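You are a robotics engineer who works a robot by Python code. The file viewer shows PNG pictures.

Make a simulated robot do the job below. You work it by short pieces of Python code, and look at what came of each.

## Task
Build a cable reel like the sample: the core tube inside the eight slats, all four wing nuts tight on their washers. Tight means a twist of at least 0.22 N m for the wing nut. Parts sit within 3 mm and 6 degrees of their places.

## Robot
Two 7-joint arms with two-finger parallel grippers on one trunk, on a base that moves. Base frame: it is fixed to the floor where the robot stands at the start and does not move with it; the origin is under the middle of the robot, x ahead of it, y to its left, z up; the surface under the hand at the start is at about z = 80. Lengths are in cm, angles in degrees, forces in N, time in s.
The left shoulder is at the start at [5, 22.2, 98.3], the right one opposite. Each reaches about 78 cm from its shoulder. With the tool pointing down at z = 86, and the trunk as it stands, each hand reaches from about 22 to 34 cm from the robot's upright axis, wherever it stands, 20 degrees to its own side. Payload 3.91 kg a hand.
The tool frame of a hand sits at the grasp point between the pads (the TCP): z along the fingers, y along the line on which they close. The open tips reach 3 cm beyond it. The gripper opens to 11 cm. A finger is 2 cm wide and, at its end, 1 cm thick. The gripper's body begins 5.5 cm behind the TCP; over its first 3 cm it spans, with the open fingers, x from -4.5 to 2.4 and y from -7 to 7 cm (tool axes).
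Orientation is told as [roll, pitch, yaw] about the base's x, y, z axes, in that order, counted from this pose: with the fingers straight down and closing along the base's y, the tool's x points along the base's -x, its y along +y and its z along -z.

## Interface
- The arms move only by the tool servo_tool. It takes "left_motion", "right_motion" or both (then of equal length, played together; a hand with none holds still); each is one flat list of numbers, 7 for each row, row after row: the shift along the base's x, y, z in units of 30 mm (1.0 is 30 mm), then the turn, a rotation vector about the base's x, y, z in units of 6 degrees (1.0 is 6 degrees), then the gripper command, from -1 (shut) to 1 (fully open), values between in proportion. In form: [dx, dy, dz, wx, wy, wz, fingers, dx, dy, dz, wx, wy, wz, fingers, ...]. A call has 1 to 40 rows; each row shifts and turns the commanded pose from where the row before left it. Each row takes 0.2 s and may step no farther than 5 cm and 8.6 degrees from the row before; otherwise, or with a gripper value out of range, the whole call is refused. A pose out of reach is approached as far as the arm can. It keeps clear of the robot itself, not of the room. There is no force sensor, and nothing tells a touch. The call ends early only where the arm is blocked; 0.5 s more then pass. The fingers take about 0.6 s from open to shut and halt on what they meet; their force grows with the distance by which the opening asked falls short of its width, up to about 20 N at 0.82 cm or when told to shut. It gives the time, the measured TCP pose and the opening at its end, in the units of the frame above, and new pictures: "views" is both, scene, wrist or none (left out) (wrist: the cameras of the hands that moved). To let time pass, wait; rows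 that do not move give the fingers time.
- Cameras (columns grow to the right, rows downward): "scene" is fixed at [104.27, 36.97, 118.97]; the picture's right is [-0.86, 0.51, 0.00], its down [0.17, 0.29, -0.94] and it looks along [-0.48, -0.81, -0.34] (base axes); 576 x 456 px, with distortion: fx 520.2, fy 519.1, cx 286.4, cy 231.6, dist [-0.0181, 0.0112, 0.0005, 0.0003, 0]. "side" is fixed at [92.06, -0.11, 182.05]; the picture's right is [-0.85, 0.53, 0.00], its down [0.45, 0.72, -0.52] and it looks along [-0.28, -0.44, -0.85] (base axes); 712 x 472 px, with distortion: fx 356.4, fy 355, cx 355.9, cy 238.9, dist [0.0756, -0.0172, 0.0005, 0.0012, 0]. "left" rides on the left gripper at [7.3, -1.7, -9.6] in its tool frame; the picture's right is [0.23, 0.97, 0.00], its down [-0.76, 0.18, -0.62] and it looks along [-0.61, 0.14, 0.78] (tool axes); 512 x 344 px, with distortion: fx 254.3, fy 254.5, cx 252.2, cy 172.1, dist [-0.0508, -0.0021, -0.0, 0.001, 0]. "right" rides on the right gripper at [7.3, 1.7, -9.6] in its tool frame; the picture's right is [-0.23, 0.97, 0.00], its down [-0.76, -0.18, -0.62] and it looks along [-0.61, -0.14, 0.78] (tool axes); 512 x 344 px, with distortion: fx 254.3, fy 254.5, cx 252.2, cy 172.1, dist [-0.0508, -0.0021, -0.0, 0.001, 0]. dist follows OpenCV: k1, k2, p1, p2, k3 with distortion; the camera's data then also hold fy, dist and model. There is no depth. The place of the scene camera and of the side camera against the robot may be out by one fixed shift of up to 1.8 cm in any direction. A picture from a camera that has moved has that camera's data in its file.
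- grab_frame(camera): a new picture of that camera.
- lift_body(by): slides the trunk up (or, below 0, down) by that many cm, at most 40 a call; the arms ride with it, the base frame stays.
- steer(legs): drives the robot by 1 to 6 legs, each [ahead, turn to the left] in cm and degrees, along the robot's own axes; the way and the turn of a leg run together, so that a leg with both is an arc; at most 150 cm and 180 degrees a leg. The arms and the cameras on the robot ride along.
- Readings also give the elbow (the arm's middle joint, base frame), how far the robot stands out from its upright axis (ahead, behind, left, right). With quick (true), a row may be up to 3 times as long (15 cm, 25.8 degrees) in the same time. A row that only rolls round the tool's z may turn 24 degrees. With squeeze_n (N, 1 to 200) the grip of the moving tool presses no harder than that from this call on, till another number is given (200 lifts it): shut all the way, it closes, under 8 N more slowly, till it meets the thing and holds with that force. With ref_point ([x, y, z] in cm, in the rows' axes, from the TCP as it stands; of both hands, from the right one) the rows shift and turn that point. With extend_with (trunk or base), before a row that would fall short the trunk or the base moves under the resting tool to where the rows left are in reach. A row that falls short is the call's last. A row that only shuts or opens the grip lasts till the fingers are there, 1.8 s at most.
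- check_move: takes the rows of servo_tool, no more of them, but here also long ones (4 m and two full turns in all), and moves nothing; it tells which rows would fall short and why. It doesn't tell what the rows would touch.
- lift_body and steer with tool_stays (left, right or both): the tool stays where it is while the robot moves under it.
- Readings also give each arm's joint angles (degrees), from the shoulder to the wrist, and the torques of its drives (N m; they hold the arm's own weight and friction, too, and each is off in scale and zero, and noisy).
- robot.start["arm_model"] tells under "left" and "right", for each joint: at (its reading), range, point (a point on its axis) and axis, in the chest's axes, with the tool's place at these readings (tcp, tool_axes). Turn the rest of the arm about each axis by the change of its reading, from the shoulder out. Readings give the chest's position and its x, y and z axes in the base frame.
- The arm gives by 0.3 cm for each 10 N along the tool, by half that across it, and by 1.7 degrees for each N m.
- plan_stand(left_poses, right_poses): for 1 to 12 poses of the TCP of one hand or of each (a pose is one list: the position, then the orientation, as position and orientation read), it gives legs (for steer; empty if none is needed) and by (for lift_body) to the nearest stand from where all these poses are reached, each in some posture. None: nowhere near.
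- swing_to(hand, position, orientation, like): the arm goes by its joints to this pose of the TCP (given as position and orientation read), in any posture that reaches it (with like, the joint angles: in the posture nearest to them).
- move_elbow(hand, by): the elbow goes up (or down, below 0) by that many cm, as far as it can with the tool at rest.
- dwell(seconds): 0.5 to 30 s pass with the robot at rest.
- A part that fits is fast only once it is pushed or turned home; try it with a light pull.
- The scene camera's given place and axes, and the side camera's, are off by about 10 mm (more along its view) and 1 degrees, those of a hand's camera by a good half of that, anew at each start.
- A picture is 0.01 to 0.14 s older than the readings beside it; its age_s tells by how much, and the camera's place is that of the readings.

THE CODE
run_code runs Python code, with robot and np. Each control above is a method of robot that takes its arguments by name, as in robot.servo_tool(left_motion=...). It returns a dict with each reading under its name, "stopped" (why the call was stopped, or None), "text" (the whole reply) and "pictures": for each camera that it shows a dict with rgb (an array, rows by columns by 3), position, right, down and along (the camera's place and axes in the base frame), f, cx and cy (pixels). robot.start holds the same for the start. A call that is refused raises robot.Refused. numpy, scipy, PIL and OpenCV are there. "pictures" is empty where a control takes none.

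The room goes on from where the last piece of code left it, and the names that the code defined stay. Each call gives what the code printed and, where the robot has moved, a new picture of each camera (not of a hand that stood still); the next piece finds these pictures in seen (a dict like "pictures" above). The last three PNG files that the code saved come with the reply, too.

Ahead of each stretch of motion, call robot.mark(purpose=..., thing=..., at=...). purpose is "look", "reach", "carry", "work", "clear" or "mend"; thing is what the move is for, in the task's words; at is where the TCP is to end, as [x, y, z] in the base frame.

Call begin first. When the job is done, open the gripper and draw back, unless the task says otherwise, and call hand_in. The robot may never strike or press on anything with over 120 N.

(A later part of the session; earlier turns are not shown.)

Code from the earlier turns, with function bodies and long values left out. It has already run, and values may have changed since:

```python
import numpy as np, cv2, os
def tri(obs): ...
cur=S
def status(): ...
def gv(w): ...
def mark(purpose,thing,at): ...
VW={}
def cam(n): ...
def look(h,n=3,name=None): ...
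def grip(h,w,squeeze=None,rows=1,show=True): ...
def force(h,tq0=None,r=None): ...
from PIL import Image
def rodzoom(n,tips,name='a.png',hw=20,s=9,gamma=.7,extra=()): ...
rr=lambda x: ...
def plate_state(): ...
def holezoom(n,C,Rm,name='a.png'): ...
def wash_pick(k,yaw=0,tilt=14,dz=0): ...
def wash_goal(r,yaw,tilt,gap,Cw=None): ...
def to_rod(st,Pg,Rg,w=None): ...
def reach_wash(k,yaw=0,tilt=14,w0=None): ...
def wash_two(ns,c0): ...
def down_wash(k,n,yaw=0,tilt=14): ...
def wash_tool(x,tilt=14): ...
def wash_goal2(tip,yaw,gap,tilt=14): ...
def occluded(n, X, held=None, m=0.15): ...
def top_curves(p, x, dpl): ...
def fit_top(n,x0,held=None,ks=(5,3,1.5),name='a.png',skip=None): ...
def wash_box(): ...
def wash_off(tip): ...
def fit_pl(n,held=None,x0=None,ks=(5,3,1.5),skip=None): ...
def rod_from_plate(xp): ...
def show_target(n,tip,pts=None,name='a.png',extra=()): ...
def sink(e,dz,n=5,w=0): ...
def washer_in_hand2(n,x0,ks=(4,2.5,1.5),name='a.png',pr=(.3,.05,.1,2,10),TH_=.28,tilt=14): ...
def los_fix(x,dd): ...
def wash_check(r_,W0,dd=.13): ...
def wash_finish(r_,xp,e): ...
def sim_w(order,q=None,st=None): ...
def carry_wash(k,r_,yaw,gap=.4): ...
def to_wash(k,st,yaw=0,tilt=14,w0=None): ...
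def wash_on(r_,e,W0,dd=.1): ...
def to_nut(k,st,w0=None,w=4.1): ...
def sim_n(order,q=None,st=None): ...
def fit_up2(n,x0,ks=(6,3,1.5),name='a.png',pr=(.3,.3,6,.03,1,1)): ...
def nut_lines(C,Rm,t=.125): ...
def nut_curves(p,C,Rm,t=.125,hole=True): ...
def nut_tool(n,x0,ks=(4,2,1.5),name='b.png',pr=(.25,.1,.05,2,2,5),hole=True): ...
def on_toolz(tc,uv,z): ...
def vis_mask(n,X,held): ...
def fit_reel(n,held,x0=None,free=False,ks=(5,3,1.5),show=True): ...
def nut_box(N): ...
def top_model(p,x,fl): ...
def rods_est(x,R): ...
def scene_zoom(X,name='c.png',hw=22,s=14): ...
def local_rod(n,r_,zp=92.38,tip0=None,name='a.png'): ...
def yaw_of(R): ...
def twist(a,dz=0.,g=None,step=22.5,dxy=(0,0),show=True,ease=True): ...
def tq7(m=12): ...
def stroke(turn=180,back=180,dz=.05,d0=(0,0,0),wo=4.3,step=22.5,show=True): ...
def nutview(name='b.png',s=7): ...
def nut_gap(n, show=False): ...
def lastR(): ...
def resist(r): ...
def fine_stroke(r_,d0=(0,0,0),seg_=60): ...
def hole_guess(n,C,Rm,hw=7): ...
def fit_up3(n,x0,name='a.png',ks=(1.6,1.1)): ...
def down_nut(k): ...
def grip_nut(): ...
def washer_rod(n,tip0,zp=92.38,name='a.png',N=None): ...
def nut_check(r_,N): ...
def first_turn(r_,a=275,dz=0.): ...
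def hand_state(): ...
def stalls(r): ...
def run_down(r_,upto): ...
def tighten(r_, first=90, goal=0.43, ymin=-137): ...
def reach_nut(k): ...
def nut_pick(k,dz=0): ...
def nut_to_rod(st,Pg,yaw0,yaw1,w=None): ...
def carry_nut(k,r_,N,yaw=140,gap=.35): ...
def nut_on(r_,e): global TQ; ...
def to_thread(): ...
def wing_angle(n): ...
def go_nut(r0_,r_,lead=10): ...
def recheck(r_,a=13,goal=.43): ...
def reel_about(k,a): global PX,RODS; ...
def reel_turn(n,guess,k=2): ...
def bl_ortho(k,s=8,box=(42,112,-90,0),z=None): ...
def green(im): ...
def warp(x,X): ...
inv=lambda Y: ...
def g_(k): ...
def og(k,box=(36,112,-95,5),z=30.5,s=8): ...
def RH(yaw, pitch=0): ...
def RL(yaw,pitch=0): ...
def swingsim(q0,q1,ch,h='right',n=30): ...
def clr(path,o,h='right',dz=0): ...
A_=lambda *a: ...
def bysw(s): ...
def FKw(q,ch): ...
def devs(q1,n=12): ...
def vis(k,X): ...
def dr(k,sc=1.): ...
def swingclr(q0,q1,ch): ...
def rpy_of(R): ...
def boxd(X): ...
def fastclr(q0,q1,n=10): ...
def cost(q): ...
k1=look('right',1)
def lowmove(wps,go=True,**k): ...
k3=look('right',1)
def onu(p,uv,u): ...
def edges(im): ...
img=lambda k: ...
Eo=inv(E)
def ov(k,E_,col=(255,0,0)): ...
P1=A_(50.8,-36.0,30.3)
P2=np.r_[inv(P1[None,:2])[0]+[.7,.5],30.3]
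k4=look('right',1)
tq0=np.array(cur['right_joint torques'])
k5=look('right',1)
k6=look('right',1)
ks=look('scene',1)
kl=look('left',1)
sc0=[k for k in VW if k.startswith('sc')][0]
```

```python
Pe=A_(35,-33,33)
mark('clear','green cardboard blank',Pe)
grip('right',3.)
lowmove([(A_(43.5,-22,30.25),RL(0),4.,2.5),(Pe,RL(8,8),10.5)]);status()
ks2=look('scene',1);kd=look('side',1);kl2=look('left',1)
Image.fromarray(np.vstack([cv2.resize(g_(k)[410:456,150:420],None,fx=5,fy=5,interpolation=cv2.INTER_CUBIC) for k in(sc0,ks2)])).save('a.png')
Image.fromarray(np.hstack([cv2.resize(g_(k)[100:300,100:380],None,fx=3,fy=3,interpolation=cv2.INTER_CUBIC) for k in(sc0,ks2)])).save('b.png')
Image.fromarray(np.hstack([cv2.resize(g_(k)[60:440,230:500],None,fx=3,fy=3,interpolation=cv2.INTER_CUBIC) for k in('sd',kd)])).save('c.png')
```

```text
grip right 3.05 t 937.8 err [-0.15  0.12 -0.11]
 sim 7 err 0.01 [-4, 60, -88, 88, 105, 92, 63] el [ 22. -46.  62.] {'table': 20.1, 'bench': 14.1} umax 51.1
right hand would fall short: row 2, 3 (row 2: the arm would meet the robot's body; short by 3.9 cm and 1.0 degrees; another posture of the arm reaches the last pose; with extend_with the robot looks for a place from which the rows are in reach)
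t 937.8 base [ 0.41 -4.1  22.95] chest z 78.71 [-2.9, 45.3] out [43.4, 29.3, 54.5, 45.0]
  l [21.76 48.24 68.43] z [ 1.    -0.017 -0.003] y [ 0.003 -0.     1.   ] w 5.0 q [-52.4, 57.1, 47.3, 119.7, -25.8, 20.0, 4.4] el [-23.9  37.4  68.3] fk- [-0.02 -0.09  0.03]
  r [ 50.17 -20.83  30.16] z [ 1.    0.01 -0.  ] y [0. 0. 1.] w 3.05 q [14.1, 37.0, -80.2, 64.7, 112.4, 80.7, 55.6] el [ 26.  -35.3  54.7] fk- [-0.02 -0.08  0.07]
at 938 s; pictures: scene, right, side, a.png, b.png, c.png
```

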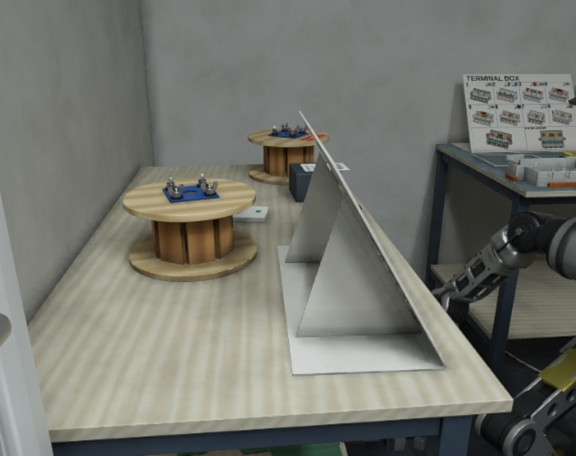

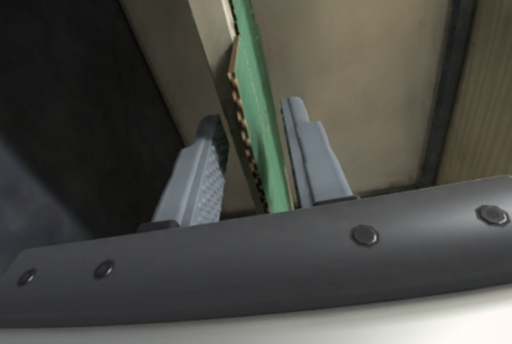

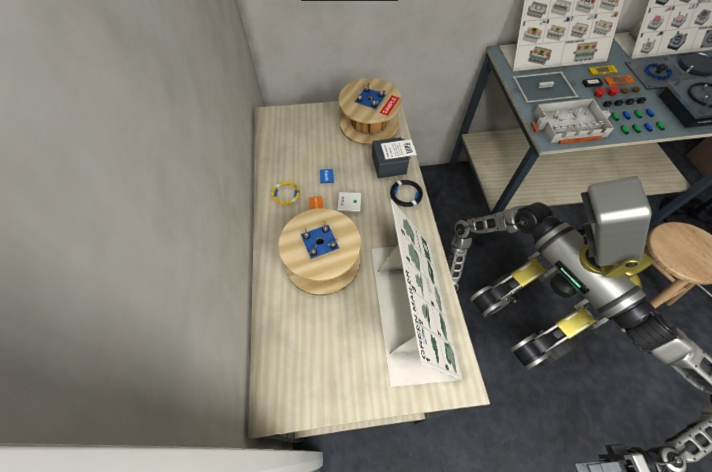

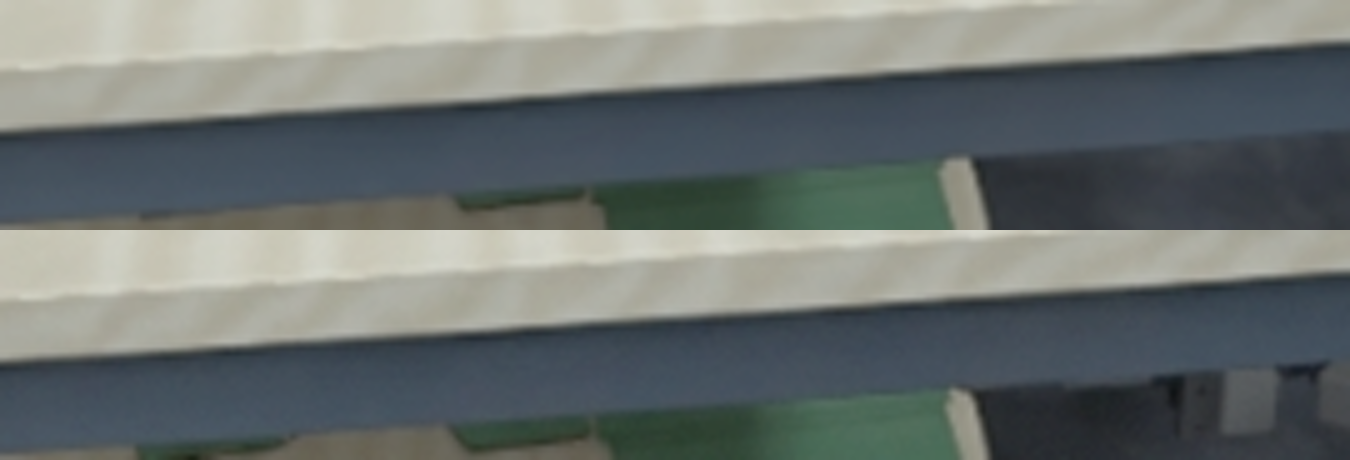

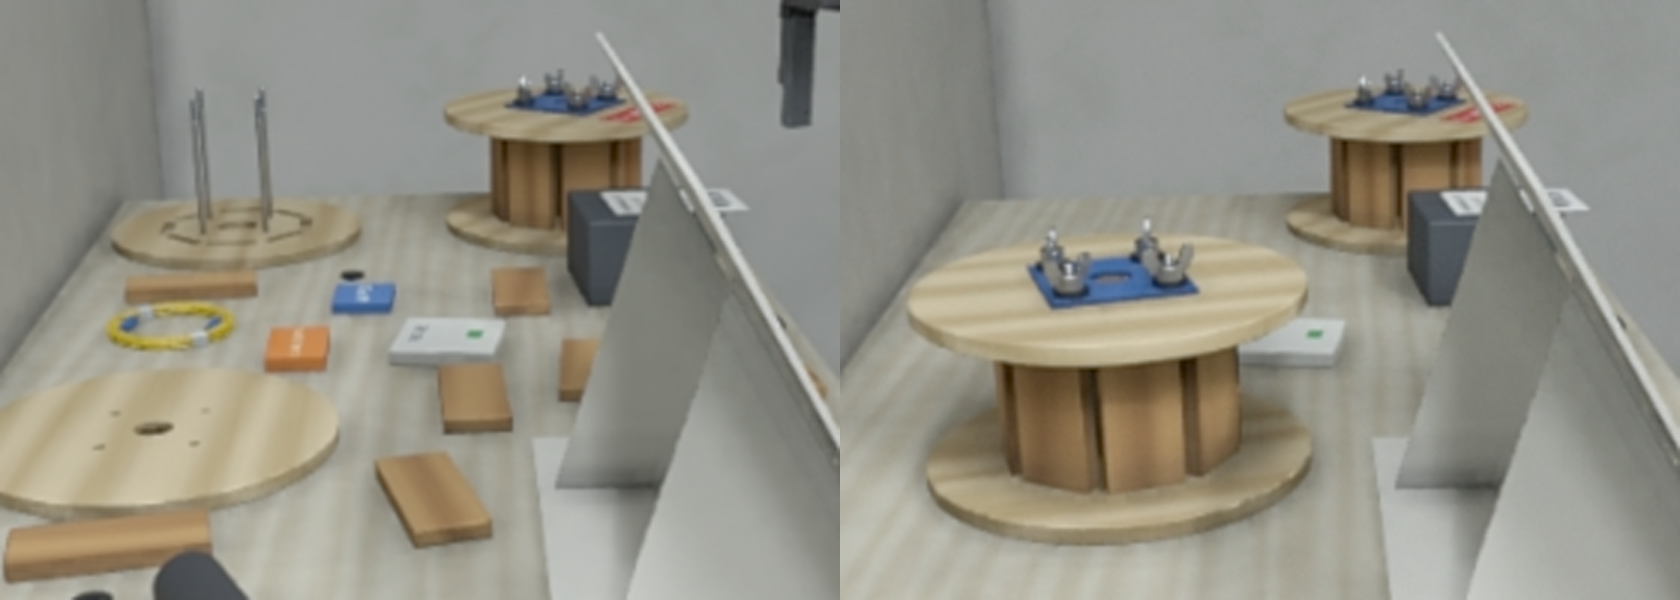

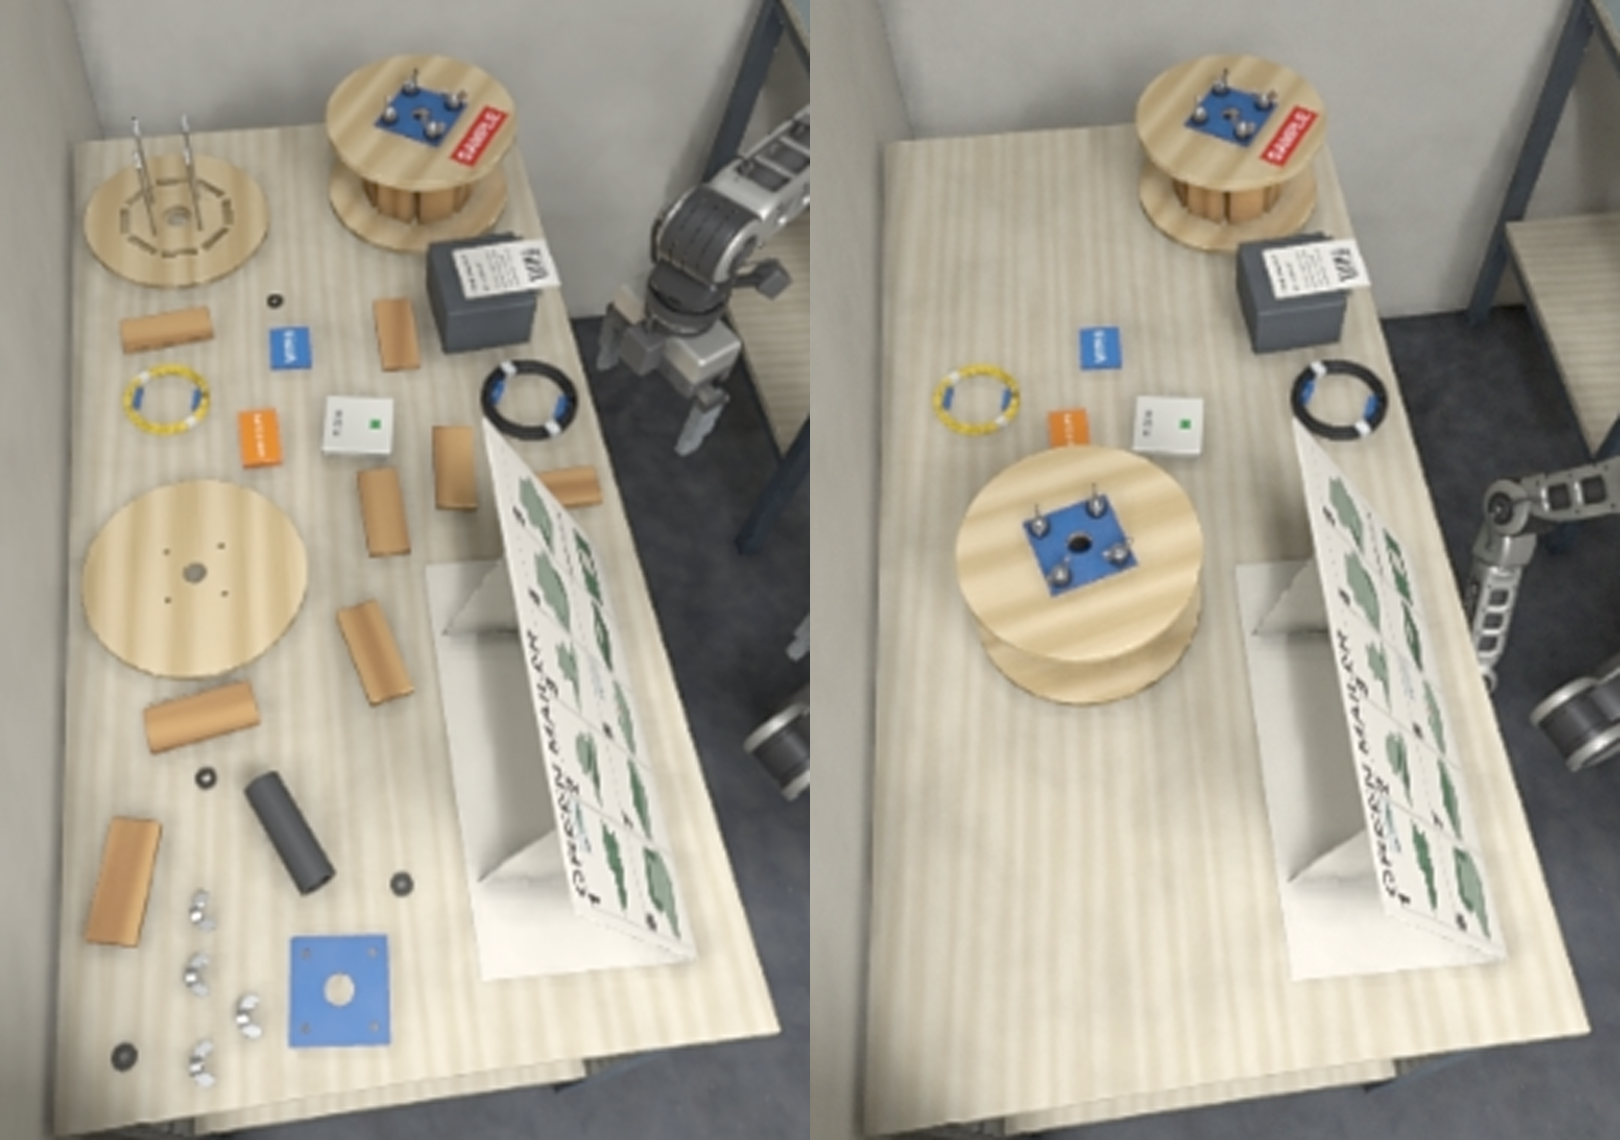

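```python
Pe=A_(36,-38,33)
mark('clear','green cardboard blank',Pe)
lowmove([(A_(44,-30,30.25),RL(6),4.),(Pe,RL(14,10),10.5)]);status()
ks2=look('scene',1);kl2=look('left',1)
Image.fromarray(np.vstack([cv2.resize(g_(k)[410:456,150:420],None,fx=5,fy=5,interpolation=cv2.INTER_CUBIC) for k in(sc0,ks2)])).save('a.png')
Image.fromarray(ov(kl2,Eo+[.7,.5])).save('b.png')
```

```text
sim 9 err 0.01 [-4, 65, -91, 82, 100, 88, 74] el [ 23. -47.  64.] {'table': 18.8, 'bench': 12.1} umax 52.8
  r at [ 35.92 -37.92  32.99] err [-0.08  0.08 -0.01] [-0.  -0.3  0.3] w 10.47 q [-5.5, 64.6, -89.4, 81.4, 99.3, 87.8, 74.0] el [ 22.6 -47.7  64.2]
  t 940.6 rows 9 chest z 78.78
t 940.6 base [ 0.41 -4.1  22.95] chest z 78.78 [-2.9, 45.3] out [43.4, 29.3, 54.4, 54.0]
  l [21.76 48.24 68.42] z [ 1.    -0.017 -0.003] y [ 0.003 -0.     1.   ] w 5.0 q [-52.3, 57.0, 47.1, 119.7, -25.8, 20.1, 4.3] el [-23.9  37.3  68.3] fk- [-0.03 -0.15  0.02]
  r [ 35.87 -37.91  32.93] z [ 0.955  0.244 -0.17 ] y [0.164 0.044 0.985] w 10.47 q [-5.5, 64.6, -89.4, 81.4, 99.3, 87.8, 74.0] el [ 22.6 -47.7  64.2] fk- [ 0.02 -0.06  0.1 ]
at 941 s; pictures: scene, right, side, a.png, b.png
```

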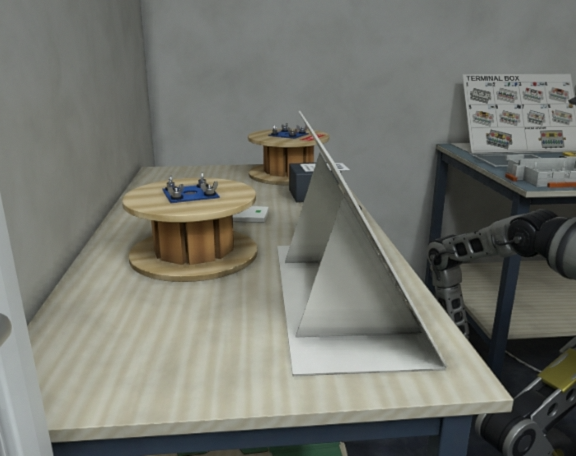

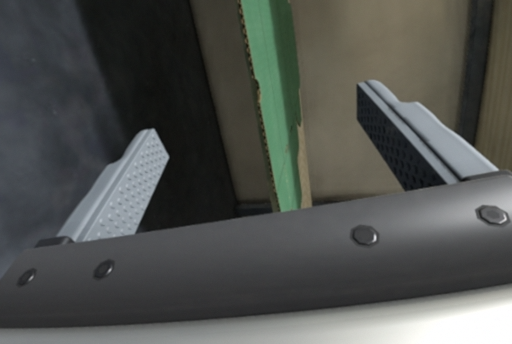

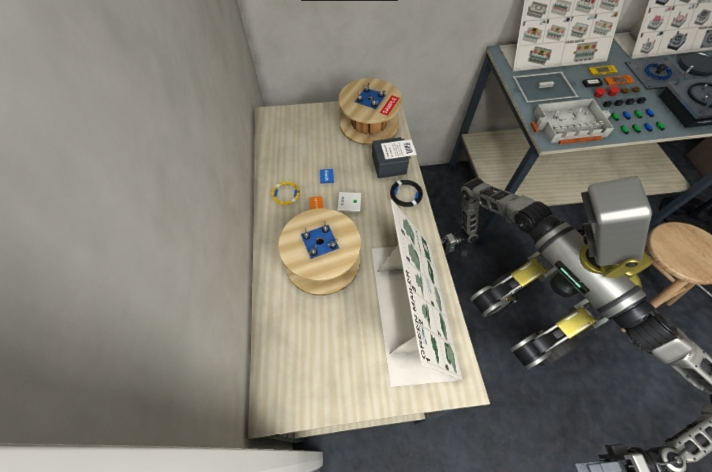

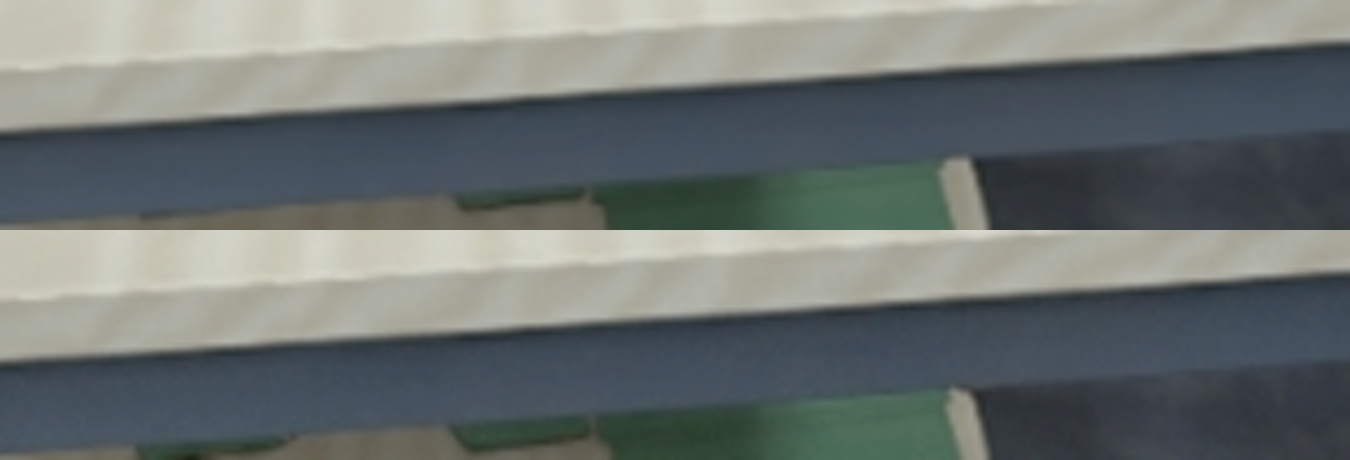

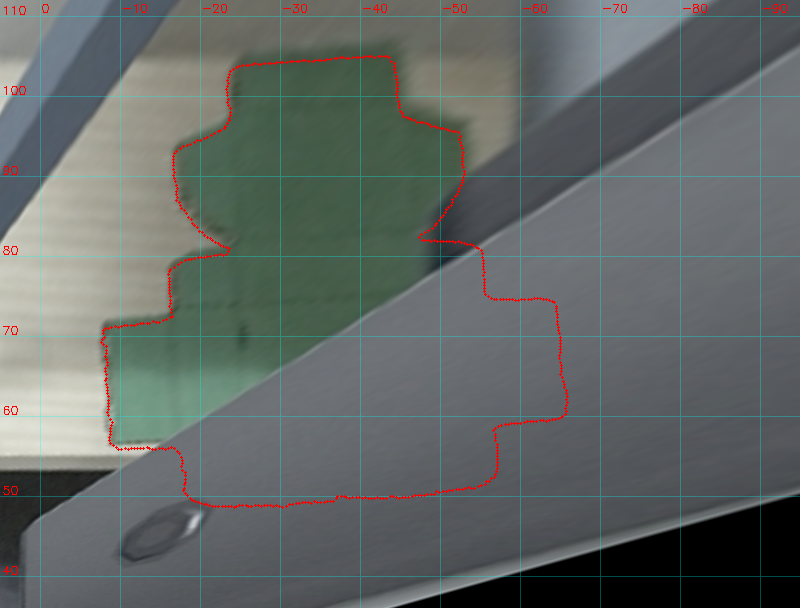

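```python
a=look('scene',4);b_=look('side',4)
Image.fromarray(cv2.resize(g_(a)[115:290,110:345],None,fx=6,fy=6,interpolation=cv2.INTER_CUBIC)).save('a.png')
Image.fromarray(np.hstack([cv2.resize(g_(b_)[200:300,270:370],None,fx=8,fy=8,interpolation=cv2.INTER_CUBIC),cv2.resize(g_(b_)[60:160,322:422],None,fx=8,fy=8,interpolation=cv2.INTER_CUBIC)])).save('b.png')
```

```text
at 941 s; pictures: a.png, b.png
```

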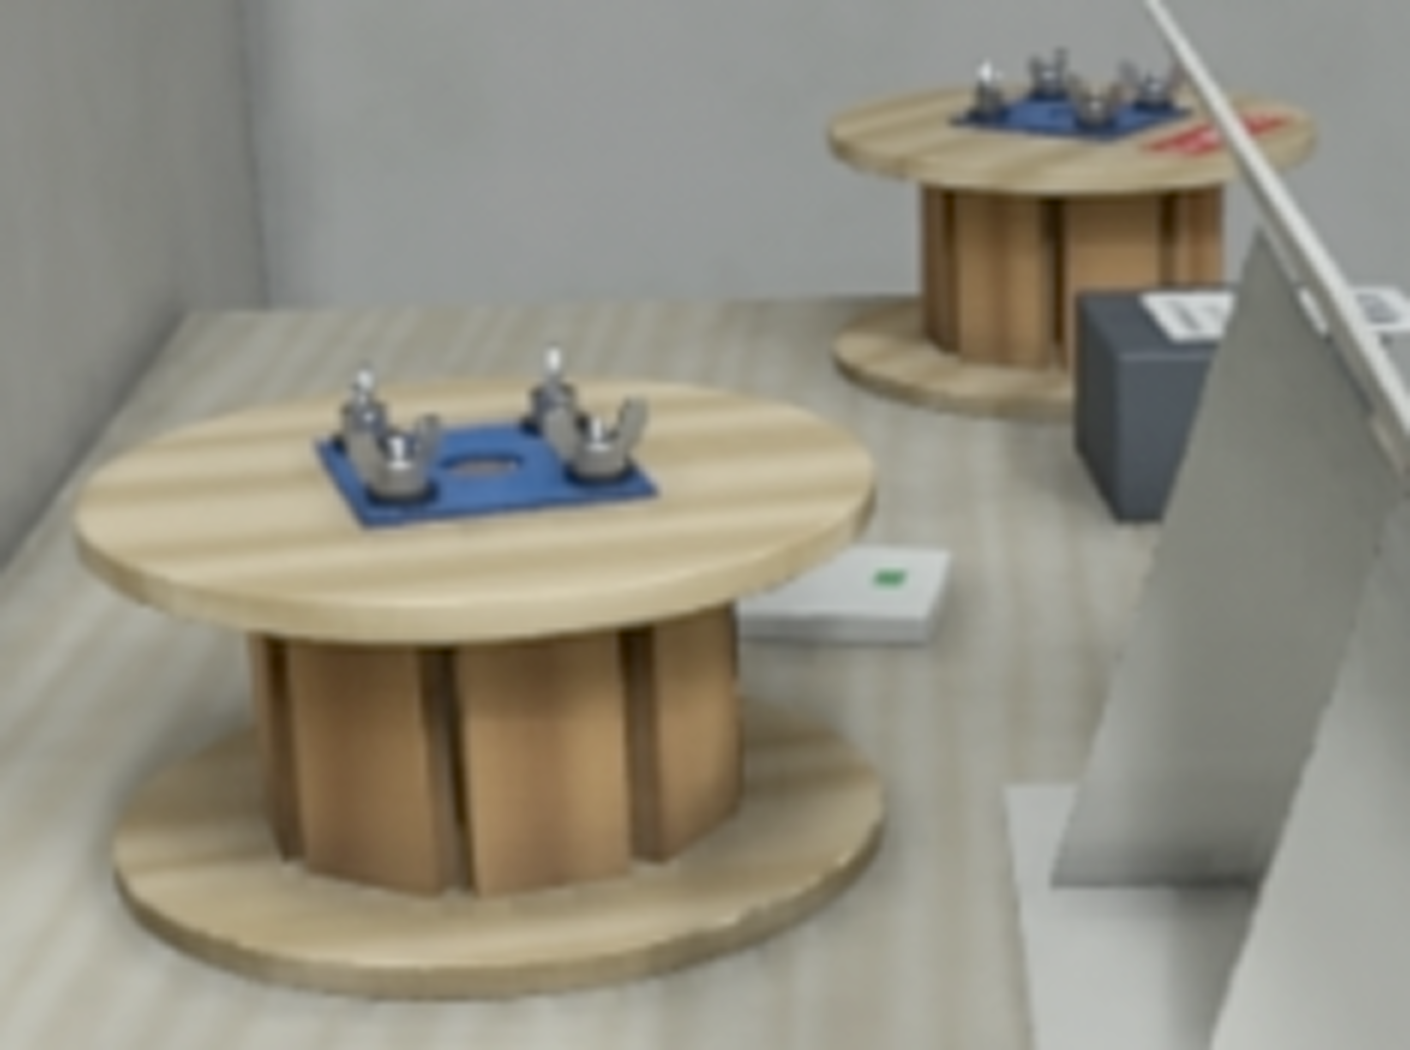

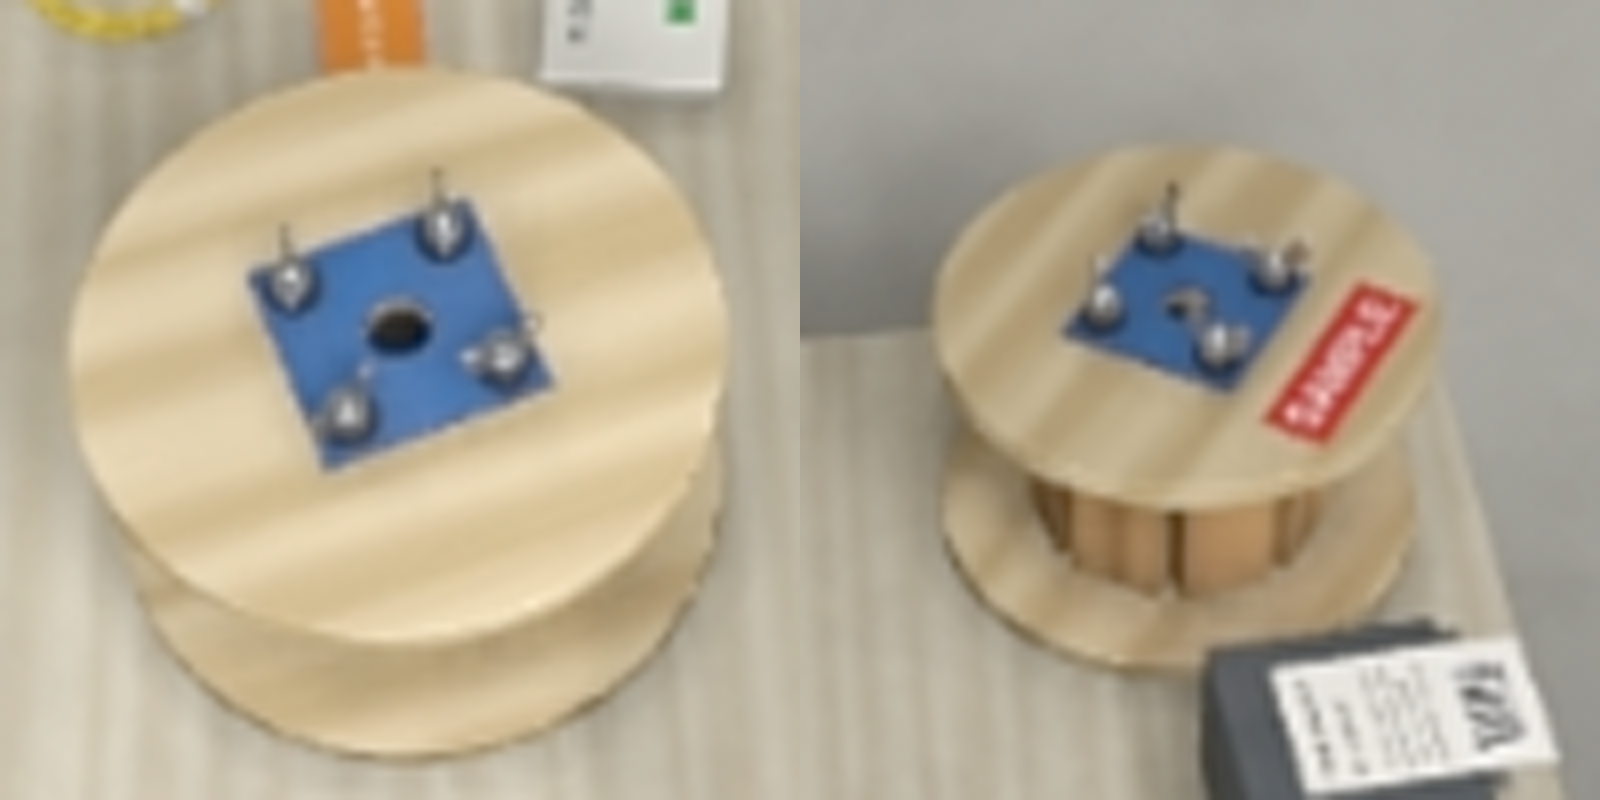

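Request:
hand_in()

```text
Handed in.
```

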